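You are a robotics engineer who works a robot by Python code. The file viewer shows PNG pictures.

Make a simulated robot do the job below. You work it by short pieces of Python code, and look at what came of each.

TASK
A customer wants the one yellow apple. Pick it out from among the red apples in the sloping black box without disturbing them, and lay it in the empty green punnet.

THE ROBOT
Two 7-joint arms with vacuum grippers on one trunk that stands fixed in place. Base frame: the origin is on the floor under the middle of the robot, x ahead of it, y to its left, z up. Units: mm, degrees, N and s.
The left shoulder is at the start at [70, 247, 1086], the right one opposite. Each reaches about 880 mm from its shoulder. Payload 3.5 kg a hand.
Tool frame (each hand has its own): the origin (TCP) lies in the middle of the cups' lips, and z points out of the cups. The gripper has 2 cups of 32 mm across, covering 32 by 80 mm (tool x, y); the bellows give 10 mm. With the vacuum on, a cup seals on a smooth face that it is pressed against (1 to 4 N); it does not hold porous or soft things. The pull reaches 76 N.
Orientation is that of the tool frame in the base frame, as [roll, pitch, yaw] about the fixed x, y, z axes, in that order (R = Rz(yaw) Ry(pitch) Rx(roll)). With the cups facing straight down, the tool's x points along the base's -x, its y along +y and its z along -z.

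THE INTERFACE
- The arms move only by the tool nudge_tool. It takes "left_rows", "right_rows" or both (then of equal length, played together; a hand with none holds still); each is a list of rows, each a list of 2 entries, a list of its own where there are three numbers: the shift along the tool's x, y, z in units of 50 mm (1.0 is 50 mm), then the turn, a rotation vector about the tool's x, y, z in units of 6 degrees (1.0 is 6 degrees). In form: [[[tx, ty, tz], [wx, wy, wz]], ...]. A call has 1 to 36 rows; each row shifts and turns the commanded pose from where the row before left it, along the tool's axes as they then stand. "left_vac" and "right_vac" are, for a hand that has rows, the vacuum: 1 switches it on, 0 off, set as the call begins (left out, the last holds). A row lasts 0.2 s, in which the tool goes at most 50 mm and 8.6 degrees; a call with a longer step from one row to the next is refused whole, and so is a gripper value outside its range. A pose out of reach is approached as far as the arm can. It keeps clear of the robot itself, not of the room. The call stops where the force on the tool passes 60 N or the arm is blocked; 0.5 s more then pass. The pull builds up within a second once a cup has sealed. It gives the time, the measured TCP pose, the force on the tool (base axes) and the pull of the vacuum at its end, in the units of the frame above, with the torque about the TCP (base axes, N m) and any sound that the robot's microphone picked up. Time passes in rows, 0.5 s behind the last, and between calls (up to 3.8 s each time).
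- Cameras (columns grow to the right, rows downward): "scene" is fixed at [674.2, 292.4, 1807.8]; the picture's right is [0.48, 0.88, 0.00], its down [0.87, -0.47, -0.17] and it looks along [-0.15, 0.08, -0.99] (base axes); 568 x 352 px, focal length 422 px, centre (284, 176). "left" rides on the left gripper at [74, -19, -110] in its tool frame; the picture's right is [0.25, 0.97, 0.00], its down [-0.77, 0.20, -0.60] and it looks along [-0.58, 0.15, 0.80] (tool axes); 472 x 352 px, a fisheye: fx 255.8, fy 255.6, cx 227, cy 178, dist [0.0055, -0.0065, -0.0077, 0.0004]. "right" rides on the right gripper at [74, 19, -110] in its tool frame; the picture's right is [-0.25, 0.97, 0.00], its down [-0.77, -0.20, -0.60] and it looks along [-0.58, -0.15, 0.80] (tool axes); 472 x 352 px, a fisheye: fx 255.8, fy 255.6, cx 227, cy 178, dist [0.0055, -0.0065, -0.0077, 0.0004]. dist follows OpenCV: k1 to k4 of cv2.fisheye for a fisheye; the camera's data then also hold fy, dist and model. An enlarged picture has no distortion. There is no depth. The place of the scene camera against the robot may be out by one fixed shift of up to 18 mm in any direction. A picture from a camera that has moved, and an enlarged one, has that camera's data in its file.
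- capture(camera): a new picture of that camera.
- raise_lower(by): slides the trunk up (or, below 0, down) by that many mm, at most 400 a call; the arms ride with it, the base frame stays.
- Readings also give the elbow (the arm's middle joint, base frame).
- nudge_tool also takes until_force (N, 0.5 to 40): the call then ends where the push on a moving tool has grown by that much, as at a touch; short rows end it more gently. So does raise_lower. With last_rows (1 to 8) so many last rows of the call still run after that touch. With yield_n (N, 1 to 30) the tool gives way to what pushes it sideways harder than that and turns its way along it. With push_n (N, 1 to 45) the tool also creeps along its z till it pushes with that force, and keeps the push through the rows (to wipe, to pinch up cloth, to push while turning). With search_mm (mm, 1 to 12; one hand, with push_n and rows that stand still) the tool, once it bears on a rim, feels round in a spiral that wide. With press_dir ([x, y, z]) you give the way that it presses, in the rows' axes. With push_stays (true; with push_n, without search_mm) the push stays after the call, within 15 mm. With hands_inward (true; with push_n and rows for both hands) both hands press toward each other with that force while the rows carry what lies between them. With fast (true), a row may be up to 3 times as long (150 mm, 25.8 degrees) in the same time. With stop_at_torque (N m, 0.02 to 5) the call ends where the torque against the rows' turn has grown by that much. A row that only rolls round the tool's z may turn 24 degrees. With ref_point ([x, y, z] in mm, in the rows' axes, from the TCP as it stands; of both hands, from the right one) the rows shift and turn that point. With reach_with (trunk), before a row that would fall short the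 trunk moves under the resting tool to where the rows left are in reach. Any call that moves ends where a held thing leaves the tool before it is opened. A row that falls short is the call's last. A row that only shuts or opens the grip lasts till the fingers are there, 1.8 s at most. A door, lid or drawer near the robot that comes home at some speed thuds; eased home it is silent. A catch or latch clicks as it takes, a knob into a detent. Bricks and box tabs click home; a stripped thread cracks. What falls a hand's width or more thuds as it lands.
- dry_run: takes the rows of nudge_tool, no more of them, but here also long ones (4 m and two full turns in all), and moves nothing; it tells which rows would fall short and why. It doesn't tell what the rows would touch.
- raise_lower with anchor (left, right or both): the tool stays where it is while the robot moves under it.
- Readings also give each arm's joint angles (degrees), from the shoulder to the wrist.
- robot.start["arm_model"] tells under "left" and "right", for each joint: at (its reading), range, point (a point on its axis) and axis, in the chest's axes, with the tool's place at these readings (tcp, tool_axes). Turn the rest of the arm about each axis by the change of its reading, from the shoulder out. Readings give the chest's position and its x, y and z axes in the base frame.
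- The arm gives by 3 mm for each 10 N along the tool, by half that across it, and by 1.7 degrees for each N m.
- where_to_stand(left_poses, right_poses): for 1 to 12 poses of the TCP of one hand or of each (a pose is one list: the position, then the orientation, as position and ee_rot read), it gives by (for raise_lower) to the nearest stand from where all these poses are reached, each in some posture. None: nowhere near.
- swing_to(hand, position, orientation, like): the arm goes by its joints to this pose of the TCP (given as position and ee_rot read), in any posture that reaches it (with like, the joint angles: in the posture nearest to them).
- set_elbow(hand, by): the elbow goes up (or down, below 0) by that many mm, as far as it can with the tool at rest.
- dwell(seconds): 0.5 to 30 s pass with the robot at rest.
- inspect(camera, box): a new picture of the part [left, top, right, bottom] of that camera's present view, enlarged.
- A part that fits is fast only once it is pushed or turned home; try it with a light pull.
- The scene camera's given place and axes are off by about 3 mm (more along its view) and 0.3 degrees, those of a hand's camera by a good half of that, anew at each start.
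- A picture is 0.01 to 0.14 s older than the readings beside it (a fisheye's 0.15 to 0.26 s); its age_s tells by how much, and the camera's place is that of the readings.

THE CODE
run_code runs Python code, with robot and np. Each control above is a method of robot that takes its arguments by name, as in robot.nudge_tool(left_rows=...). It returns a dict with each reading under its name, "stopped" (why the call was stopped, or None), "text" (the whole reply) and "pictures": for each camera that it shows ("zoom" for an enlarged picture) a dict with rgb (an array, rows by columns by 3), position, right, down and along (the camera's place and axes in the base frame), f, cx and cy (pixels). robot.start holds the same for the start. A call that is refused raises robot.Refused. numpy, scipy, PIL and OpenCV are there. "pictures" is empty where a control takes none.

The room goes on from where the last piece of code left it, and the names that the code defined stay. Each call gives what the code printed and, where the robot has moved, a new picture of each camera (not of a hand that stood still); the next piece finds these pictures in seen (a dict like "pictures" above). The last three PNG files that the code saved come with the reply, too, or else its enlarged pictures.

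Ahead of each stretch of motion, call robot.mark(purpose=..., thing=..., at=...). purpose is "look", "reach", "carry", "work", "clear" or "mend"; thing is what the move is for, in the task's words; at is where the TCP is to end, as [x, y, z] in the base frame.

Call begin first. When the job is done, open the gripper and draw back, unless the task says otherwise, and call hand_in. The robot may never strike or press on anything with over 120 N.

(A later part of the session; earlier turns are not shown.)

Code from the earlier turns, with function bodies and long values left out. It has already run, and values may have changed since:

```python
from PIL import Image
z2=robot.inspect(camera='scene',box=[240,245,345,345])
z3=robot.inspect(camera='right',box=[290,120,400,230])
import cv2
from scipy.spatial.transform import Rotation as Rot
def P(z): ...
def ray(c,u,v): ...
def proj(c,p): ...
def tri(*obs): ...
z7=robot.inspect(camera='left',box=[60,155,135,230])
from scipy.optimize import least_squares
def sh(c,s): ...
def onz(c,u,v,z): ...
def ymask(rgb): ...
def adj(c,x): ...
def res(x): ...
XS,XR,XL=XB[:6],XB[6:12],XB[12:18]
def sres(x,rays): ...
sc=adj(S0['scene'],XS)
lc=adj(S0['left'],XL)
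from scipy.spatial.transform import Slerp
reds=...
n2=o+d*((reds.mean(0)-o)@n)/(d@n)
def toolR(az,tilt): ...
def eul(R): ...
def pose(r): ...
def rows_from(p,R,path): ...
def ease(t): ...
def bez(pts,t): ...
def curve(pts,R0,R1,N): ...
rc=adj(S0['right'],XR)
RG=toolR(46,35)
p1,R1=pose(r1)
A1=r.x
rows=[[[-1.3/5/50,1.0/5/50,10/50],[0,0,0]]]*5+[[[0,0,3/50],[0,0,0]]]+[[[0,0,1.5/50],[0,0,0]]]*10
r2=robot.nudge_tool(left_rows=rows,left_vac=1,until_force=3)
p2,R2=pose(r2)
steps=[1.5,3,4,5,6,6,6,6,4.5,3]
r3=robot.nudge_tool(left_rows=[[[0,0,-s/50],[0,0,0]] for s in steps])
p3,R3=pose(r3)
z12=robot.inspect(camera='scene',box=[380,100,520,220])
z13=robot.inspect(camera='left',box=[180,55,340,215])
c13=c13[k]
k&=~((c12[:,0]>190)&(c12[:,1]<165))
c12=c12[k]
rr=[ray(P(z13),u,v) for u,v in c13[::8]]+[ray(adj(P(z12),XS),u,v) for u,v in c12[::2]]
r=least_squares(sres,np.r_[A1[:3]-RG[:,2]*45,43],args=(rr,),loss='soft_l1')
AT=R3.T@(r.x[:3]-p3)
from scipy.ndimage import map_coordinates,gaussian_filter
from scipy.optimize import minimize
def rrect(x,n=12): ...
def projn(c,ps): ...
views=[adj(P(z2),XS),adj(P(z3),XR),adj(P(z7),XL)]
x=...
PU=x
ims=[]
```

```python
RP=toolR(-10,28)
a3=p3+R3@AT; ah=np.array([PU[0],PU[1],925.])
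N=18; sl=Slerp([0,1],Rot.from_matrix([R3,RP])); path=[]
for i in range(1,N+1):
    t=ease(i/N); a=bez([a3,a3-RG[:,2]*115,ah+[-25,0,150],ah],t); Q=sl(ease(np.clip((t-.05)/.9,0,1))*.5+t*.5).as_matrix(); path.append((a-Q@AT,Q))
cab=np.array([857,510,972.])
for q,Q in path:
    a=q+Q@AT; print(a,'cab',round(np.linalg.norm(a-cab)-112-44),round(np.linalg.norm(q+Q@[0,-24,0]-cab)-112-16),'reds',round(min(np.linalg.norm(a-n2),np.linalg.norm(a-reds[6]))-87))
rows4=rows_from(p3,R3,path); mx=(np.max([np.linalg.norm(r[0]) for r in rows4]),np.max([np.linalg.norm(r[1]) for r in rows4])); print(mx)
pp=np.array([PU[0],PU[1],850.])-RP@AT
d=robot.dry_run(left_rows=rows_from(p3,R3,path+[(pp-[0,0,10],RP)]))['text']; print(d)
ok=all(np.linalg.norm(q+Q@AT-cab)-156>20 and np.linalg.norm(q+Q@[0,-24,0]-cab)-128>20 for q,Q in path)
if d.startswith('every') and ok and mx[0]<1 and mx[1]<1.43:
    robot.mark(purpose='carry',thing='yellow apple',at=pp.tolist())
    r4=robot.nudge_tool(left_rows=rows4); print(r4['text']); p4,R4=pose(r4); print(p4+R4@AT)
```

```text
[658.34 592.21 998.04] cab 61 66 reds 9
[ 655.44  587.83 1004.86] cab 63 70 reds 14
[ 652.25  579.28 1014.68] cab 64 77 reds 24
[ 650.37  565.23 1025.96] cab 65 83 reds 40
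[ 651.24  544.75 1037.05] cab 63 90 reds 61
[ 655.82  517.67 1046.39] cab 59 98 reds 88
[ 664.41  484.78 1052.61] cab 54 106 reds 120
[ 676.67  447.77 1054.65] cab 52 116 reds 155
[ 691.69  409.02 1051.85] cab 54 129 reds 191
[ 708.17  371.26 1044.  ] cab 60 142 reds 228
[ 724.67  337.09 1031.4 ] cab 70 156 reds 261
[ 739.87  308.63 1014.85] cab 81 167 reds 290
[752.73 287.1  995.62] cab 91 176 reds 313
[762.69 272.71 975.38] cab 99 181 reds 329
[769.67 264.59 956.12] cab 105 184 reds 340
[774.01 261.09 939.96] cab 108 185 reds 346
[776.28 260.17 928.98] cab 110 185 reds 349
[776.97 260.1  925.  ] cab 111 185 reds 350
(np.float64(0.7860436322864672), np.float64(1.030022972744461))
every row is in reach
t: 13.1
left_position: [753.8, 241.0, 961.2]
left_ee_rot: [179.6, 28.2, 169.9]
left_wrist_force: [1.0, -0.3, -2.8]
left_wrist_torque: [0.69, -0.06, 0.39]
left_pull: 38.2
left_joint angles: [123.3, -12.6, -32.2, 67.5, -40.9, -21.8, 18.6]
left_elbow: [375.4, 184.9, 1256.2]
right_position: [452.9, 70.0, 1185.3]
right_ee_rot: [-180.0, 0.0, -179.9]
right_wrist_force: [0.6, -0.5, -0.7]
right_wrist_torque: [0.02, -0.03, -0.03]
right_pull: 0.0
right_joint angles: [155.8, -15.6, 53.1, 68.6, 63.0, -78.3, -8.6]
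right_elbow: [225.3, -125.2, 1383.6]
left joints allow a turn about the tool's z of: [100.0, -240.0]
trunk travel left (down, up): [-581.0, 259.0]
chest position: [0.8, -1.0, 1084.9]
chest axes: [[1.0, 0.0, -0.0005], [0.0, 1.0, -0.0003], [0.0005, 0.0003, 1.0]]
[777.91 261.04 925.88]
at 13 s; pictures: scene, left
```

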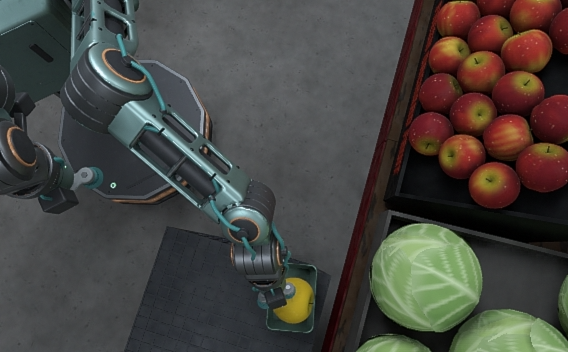

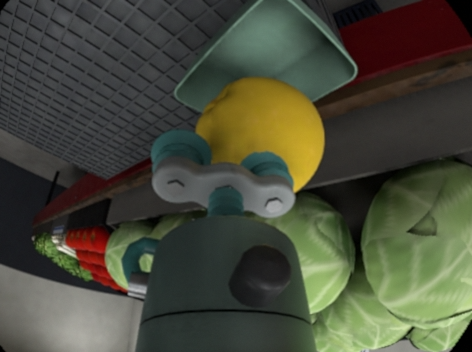

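```python
S4=dict(seen)
z14=robot.inspect(camera='scene',box=[240,245,345,345])
z15=robot.inspect(camera='right',box=[290,120,400,230])
ims=[]
for v in (adj(P(z14),XS),adj(P(z15),XR),S4['left']):
    im=np.zeros((472,v['rgb'].shape[1],3),np.uint8); im[:v['rgb'].shape[0]]=v['rgb']
    for q in rrect(PU):
        u,w=proj(v,q); cv2.circle(im,(int(round(u)),int(round(w))),1,(255,0,0),-1)
    a=p4+R4@AT; dd=a-v['position']; D=np.linalg.norm(dd); dd/=D; e1=np.cross(dd,[1,0,0]); e1/=np.linalg.norm(e1); e2=np.cross(dd,e1); rr_=43.4/np.sqrt(1-(43.4/D)**2)
    for t in np.linspace(0,2*np.pi,48):
        u,w=proj(v,a+rr_*(e1*np.cos(t)+e2*np.sin(t))); cv2.circle(im,(int(round(u)),int(round(w))),1,(0,0,255),-1)
    ims.append(im)
Image.fromarray(np.hstack(ims)).save('pun2.png')
```

```text
at 13 s; pictures: pun2.png
```

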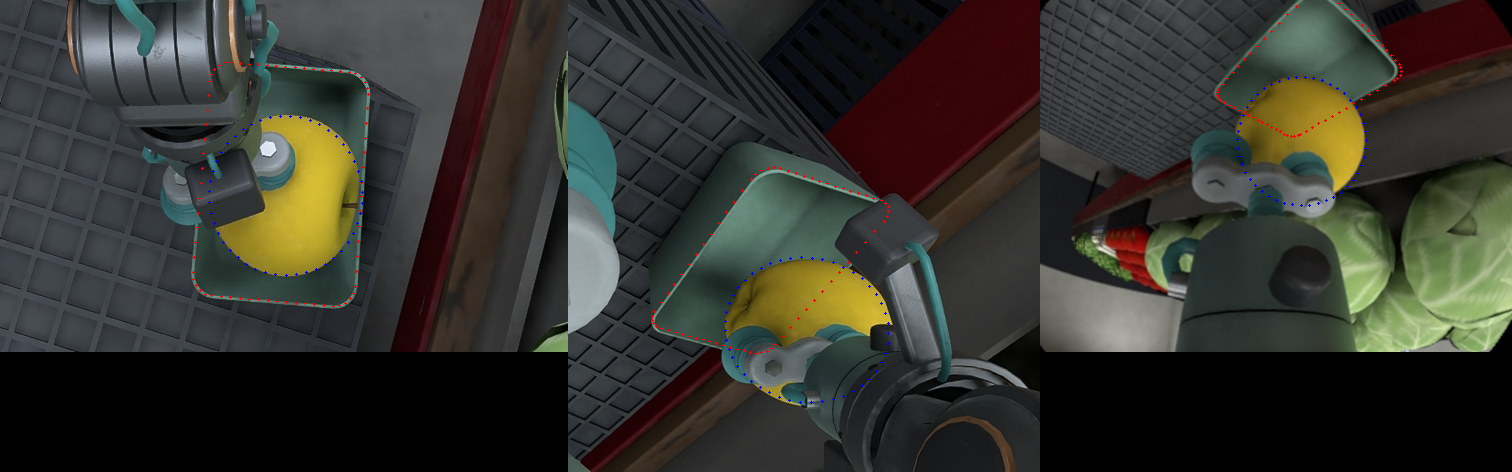

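```python
robot.mark(purpose='carry',thing='yellow apple',at=pp.tolist())
dW=[np.array([-1.4/3,-2.1/3,-10.])]*3+[np.array([0,0,-10.])]*3+[np.array([0,0,-4.]),np.array([0,0,-2.5])]+[np.array([0,0,-1.5])]*11
r5=robot.nudge_tool(left_rows=[[(RP.T@d/50).tolist(),[0,0,0]] for d in dW],until_force=3); print(r5['text']); p5,R5=pose(r5); print(p5+R5@AT)
z16=robot.inspect(camera='scene',box=[240,245,345,345])
z17=robot.inspect(camera='right',box=[290,120,400,230])
```

```text
t: 16.9
left_position: [751.6, 238.4, 894.0]
left_ee_rot: [179.9, 27.6, 170.1]
left_wrist_force: [-0.5, -0.3, -2.3]
left_wrist_torque: [0.73, -0.07, 0.37]
left_pull: 37.6
left_joint angles: [117.5, -13.1, -31.3, 68.6, -37.4, -16.5, 17.1]
left_elbow: [392.7, 179.9, 1223.0]
right_position: [452.5, 69.8, 1185.2]
right_ee_rot: [-180.0, -0.1, -179.9]
right_wrist_force: [-0.3, 0.9, -0.2]
right_wrist_torque: [0.0, 0.0, -0.01]
right_pull: 0.0
right_joint angles: [155.8, -15.6, 53.1, 68.6, 63.0, -78.3, -8.6]
right_elbow: [223.0, -127.2, 1386.6]
left joints allow a turn about the tool's z of: [40.0, -240.0]
trunk travel left (down, up): [-581.0, 259.0]
chest position: [0.4, -1.2, 1084.8]
chest axes: [[1.0, 0.0, -0.0001], [0.0, 1.0, -0.0001], [0.0001, 0.0001, 1.0]]
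stopped in row 11 (left hand): the force on the tool changed by as much as was asked; the commanded pose now lies on the row's line, as far along as the tool got
[775.3  258.37 858.36]
at 17 s; pictures: scene, left, 031_zoom.png, 032_zoom.png
```

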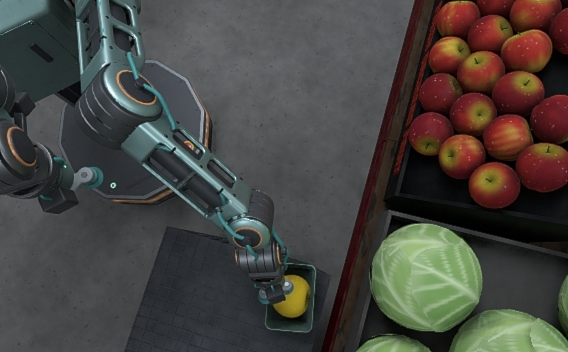

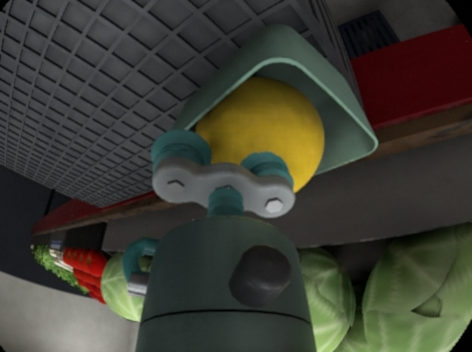

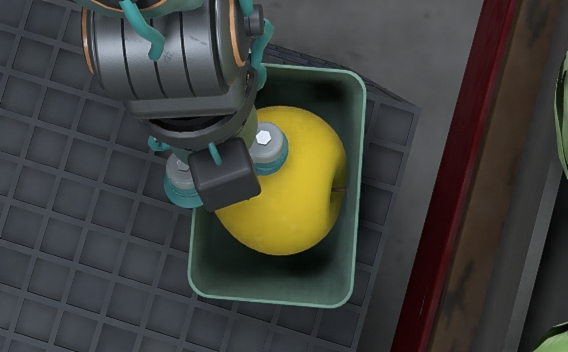

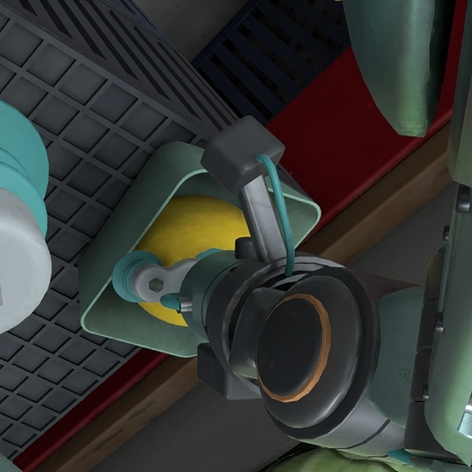

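```python
S5=dict(seen)
w=robot.dwell(seconds=0.6); print(w['left_wrist_force'],w['left_position'])
# crate-top height by plane sweep between scene and left views
def sweep(ca,cb,xs,ys,zs):
    ga=cv2.cvtColor(ca['rgb'],cv2.COLOR_RGB2GRAY).astype(float); gb=cv2.cvtColor(cb['rgb'],cv2.COLOR_RGB2GRAY).astype(float)
    out=[]
    for z in zs:
        pts=np.array([[x,y,z] for x in xs for y in ys])
        A=map_coordinates(ga,projn(ca,pts)[:,::-1].T,order=1).reshape(len(xs),-1); B=map_coordinates(gb,projn(cb,pts)[:,::-1].T,order=1).reshape(len(xs),-1)
        A=gaussian_filter(A,1)-gaussian_filter(A,8); B=gaussian_filter(B,1)-gaussian_filter(B,8); out.append(np.corrcoef(A.ravel(),B.ravel())[0,1])
    return np.array(out)
zs=np.arange(792,822); xs=np.arange(660,720); ys=np.arange(150,205)
for a,b in ((0,1),(0,2),(1,2)):
    o=sweep(views[a],views[b],xs,ys,zs); print(a,b,zs[o.argmax()],o.max())
```

```text
[-0.3, 0.2, -2.1] [751.7, 238.4, 894.1]
0 1 810 0.11039314045735656
0 2 808 0.271299273494551
1 2 810 0.038936044534088866
at 18 s; pictures: scene
```

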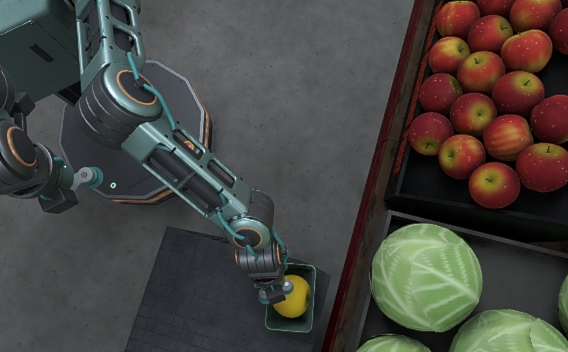

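```python
dW=[np.array([0.2,0.3,-0.8])]*2+[np.array([0,0,-0.8])]*7
r6=robot.nudge_tool(left_rows=[[(RP.T@d/50).tolist(),[0,0,0]] for d in dW],until_force=4); print(r6['text']); p6,R6=pose(r6); print(p6+R6@AT)
z18=robot.inspect(camera='scene',box=[240,245,345,345])
```

```text
t: 18.9
left_position: [752.1, 238.7, 894.0]
left_ee_rot: [179.9, 27.6, 170.2]
left_wrist_force: [0.0, 0.4, -1.7]
left_wrist_torque: [0.69, -0.09, 0.35]
left_pull: 37.8
left_joint angles: [117.5, -13.0, -31.2, 68.5, -37.3, -16.5, 17.0]
left_elbow: [394.3, 181.2, 1222.1]
right_position: [452.5, 69.8, 1185.3]
right_ee_rot: [-180.0, 0.0, -179.9]
right_wrist_force: [0.6, 1.2, 0.5]
right_wrist_torque: [0.02, 0.0, 0.03]
right_pull: 0.0
right_joint angles: [155.8, -15.6, 53.1, 68.6, 63.0, -78.4, -8.6]
right_elbow: [224.9, -125.2, 1385.9]
left joints allow a turn about the tool's z of: [40.0, -240.0]
trunk travel left (down, up): [-581.0, 259.0]
chest position: [0.4, -1.2, 1084.8]
chest axes: [[1.0, 0.0, -0.0001], [0.0, 1.0, -0.0001], [0.0001, 0.0001, 1.0]]
stopped in row 4 (left hand): the force on the tool changed by as much as was asked; the commanded pose now lies on the row's line, as far along as the tool got
[775.76 258.71 858.36]
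at 19 s; pictures: scene, 037_zoom.png
```

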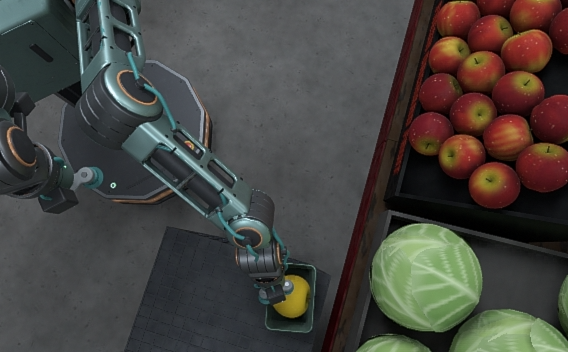

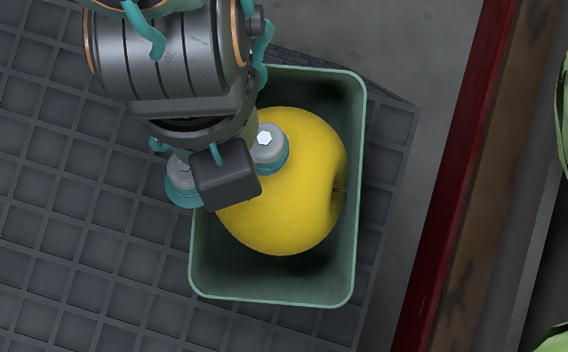

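```python
pe=p6-RP[:,2]*120+np.array([-15,0,50.])
path=curve([p6,p6-RP[:,2]*70,pe],R6,R6,9)
rows7=[[[0,0,0],[0,0,0]]]*3+rows_from(p6,R6,path)
d=robot.dry_run(left_rows=rows7)['text']; print(d)
if d.startswith('every'):
    robot.mark(purpose='clear',thing='yellow apple',at=pe.tolist())
    r7=robot.nudge_tool(left_rows=rows7,left_vac=0); print(r7['text'])
    z19=robot.inspect(camera='scene',box=[240,245,345,345])
    z20=robot.inspect(camera='scene',box=[380,100,520,220])
    z21=robot.inspect(camera='right',box=[290,120,400,230])
```

```text
every row is in reach
t: 22.7
left_position: [682.2, 251.0, 1050.2]
left_ee_rot: [179.9, 27.8, 170.2]
left_wrist_force: [-0.2, -1.4, 0.0]
left_wrist_torque: [-0.03, -0.01, 0.03]
left_pull: 0.0
left_joint angles: [145.3, -5.2, -13.3, 87.4, -21.5, -29.5, 0.5]
left_elbow: [296.8, 220.5, 1358.9]
right_position: [452.5, 69.9, 1185.2]
right_ee_rot: [-180.0, -0.1, -179.9]
right_wrist_force: [0.5, 0.4, -1.1]
right_wrist_torque: [0.01, 0.0, 0.02]
right_pull: 0.0
right_joint angles: [155.7, -15.5, 53.2, 68.7, 63.1, -78.2, -8.5]
right_elbow: [224.9, -125.2, 1385.9]
left joints allow a turn about the tool's z of: [80.0, -220.0]
trunk travel left (down, up): [-581.0, 259.0]
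chest position: [1.6, 0.9, 1084.9]
chest axes: [[1.0, 0.0, -0.0002], [0.0, 1.0, -0.0002], [0.0002, 0.0002, 1.0]]
at 23 s; pictures: scene, left, 041_zoom.png, 042_zoom.png, 043_zoom.png
```

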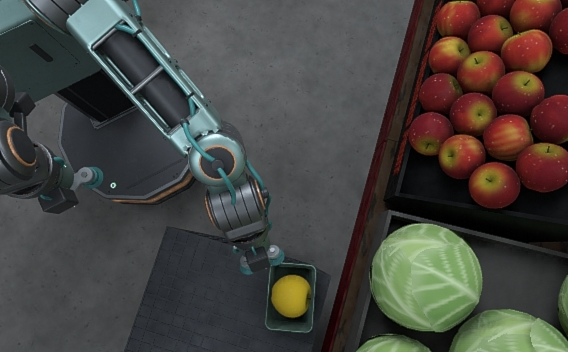

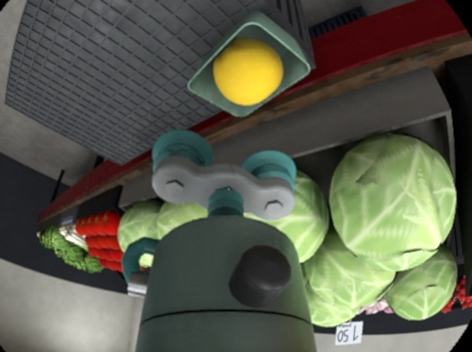

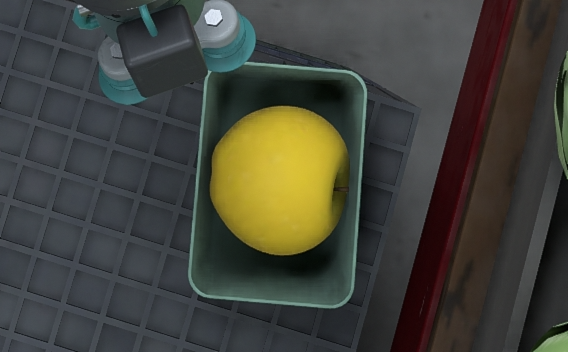

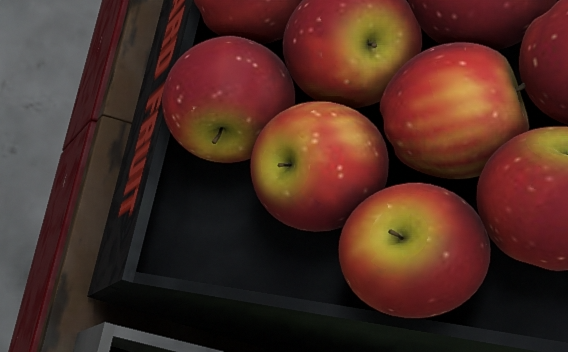

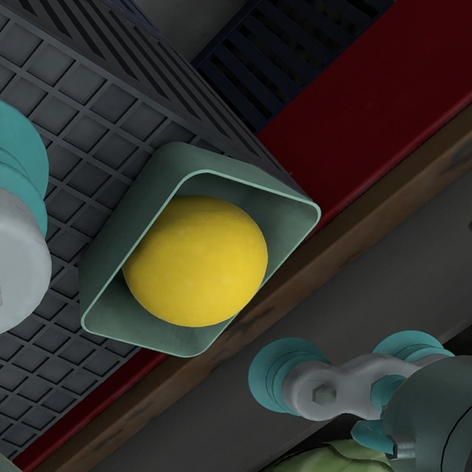

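Request:
hand_in()

```text
Handed in.
```

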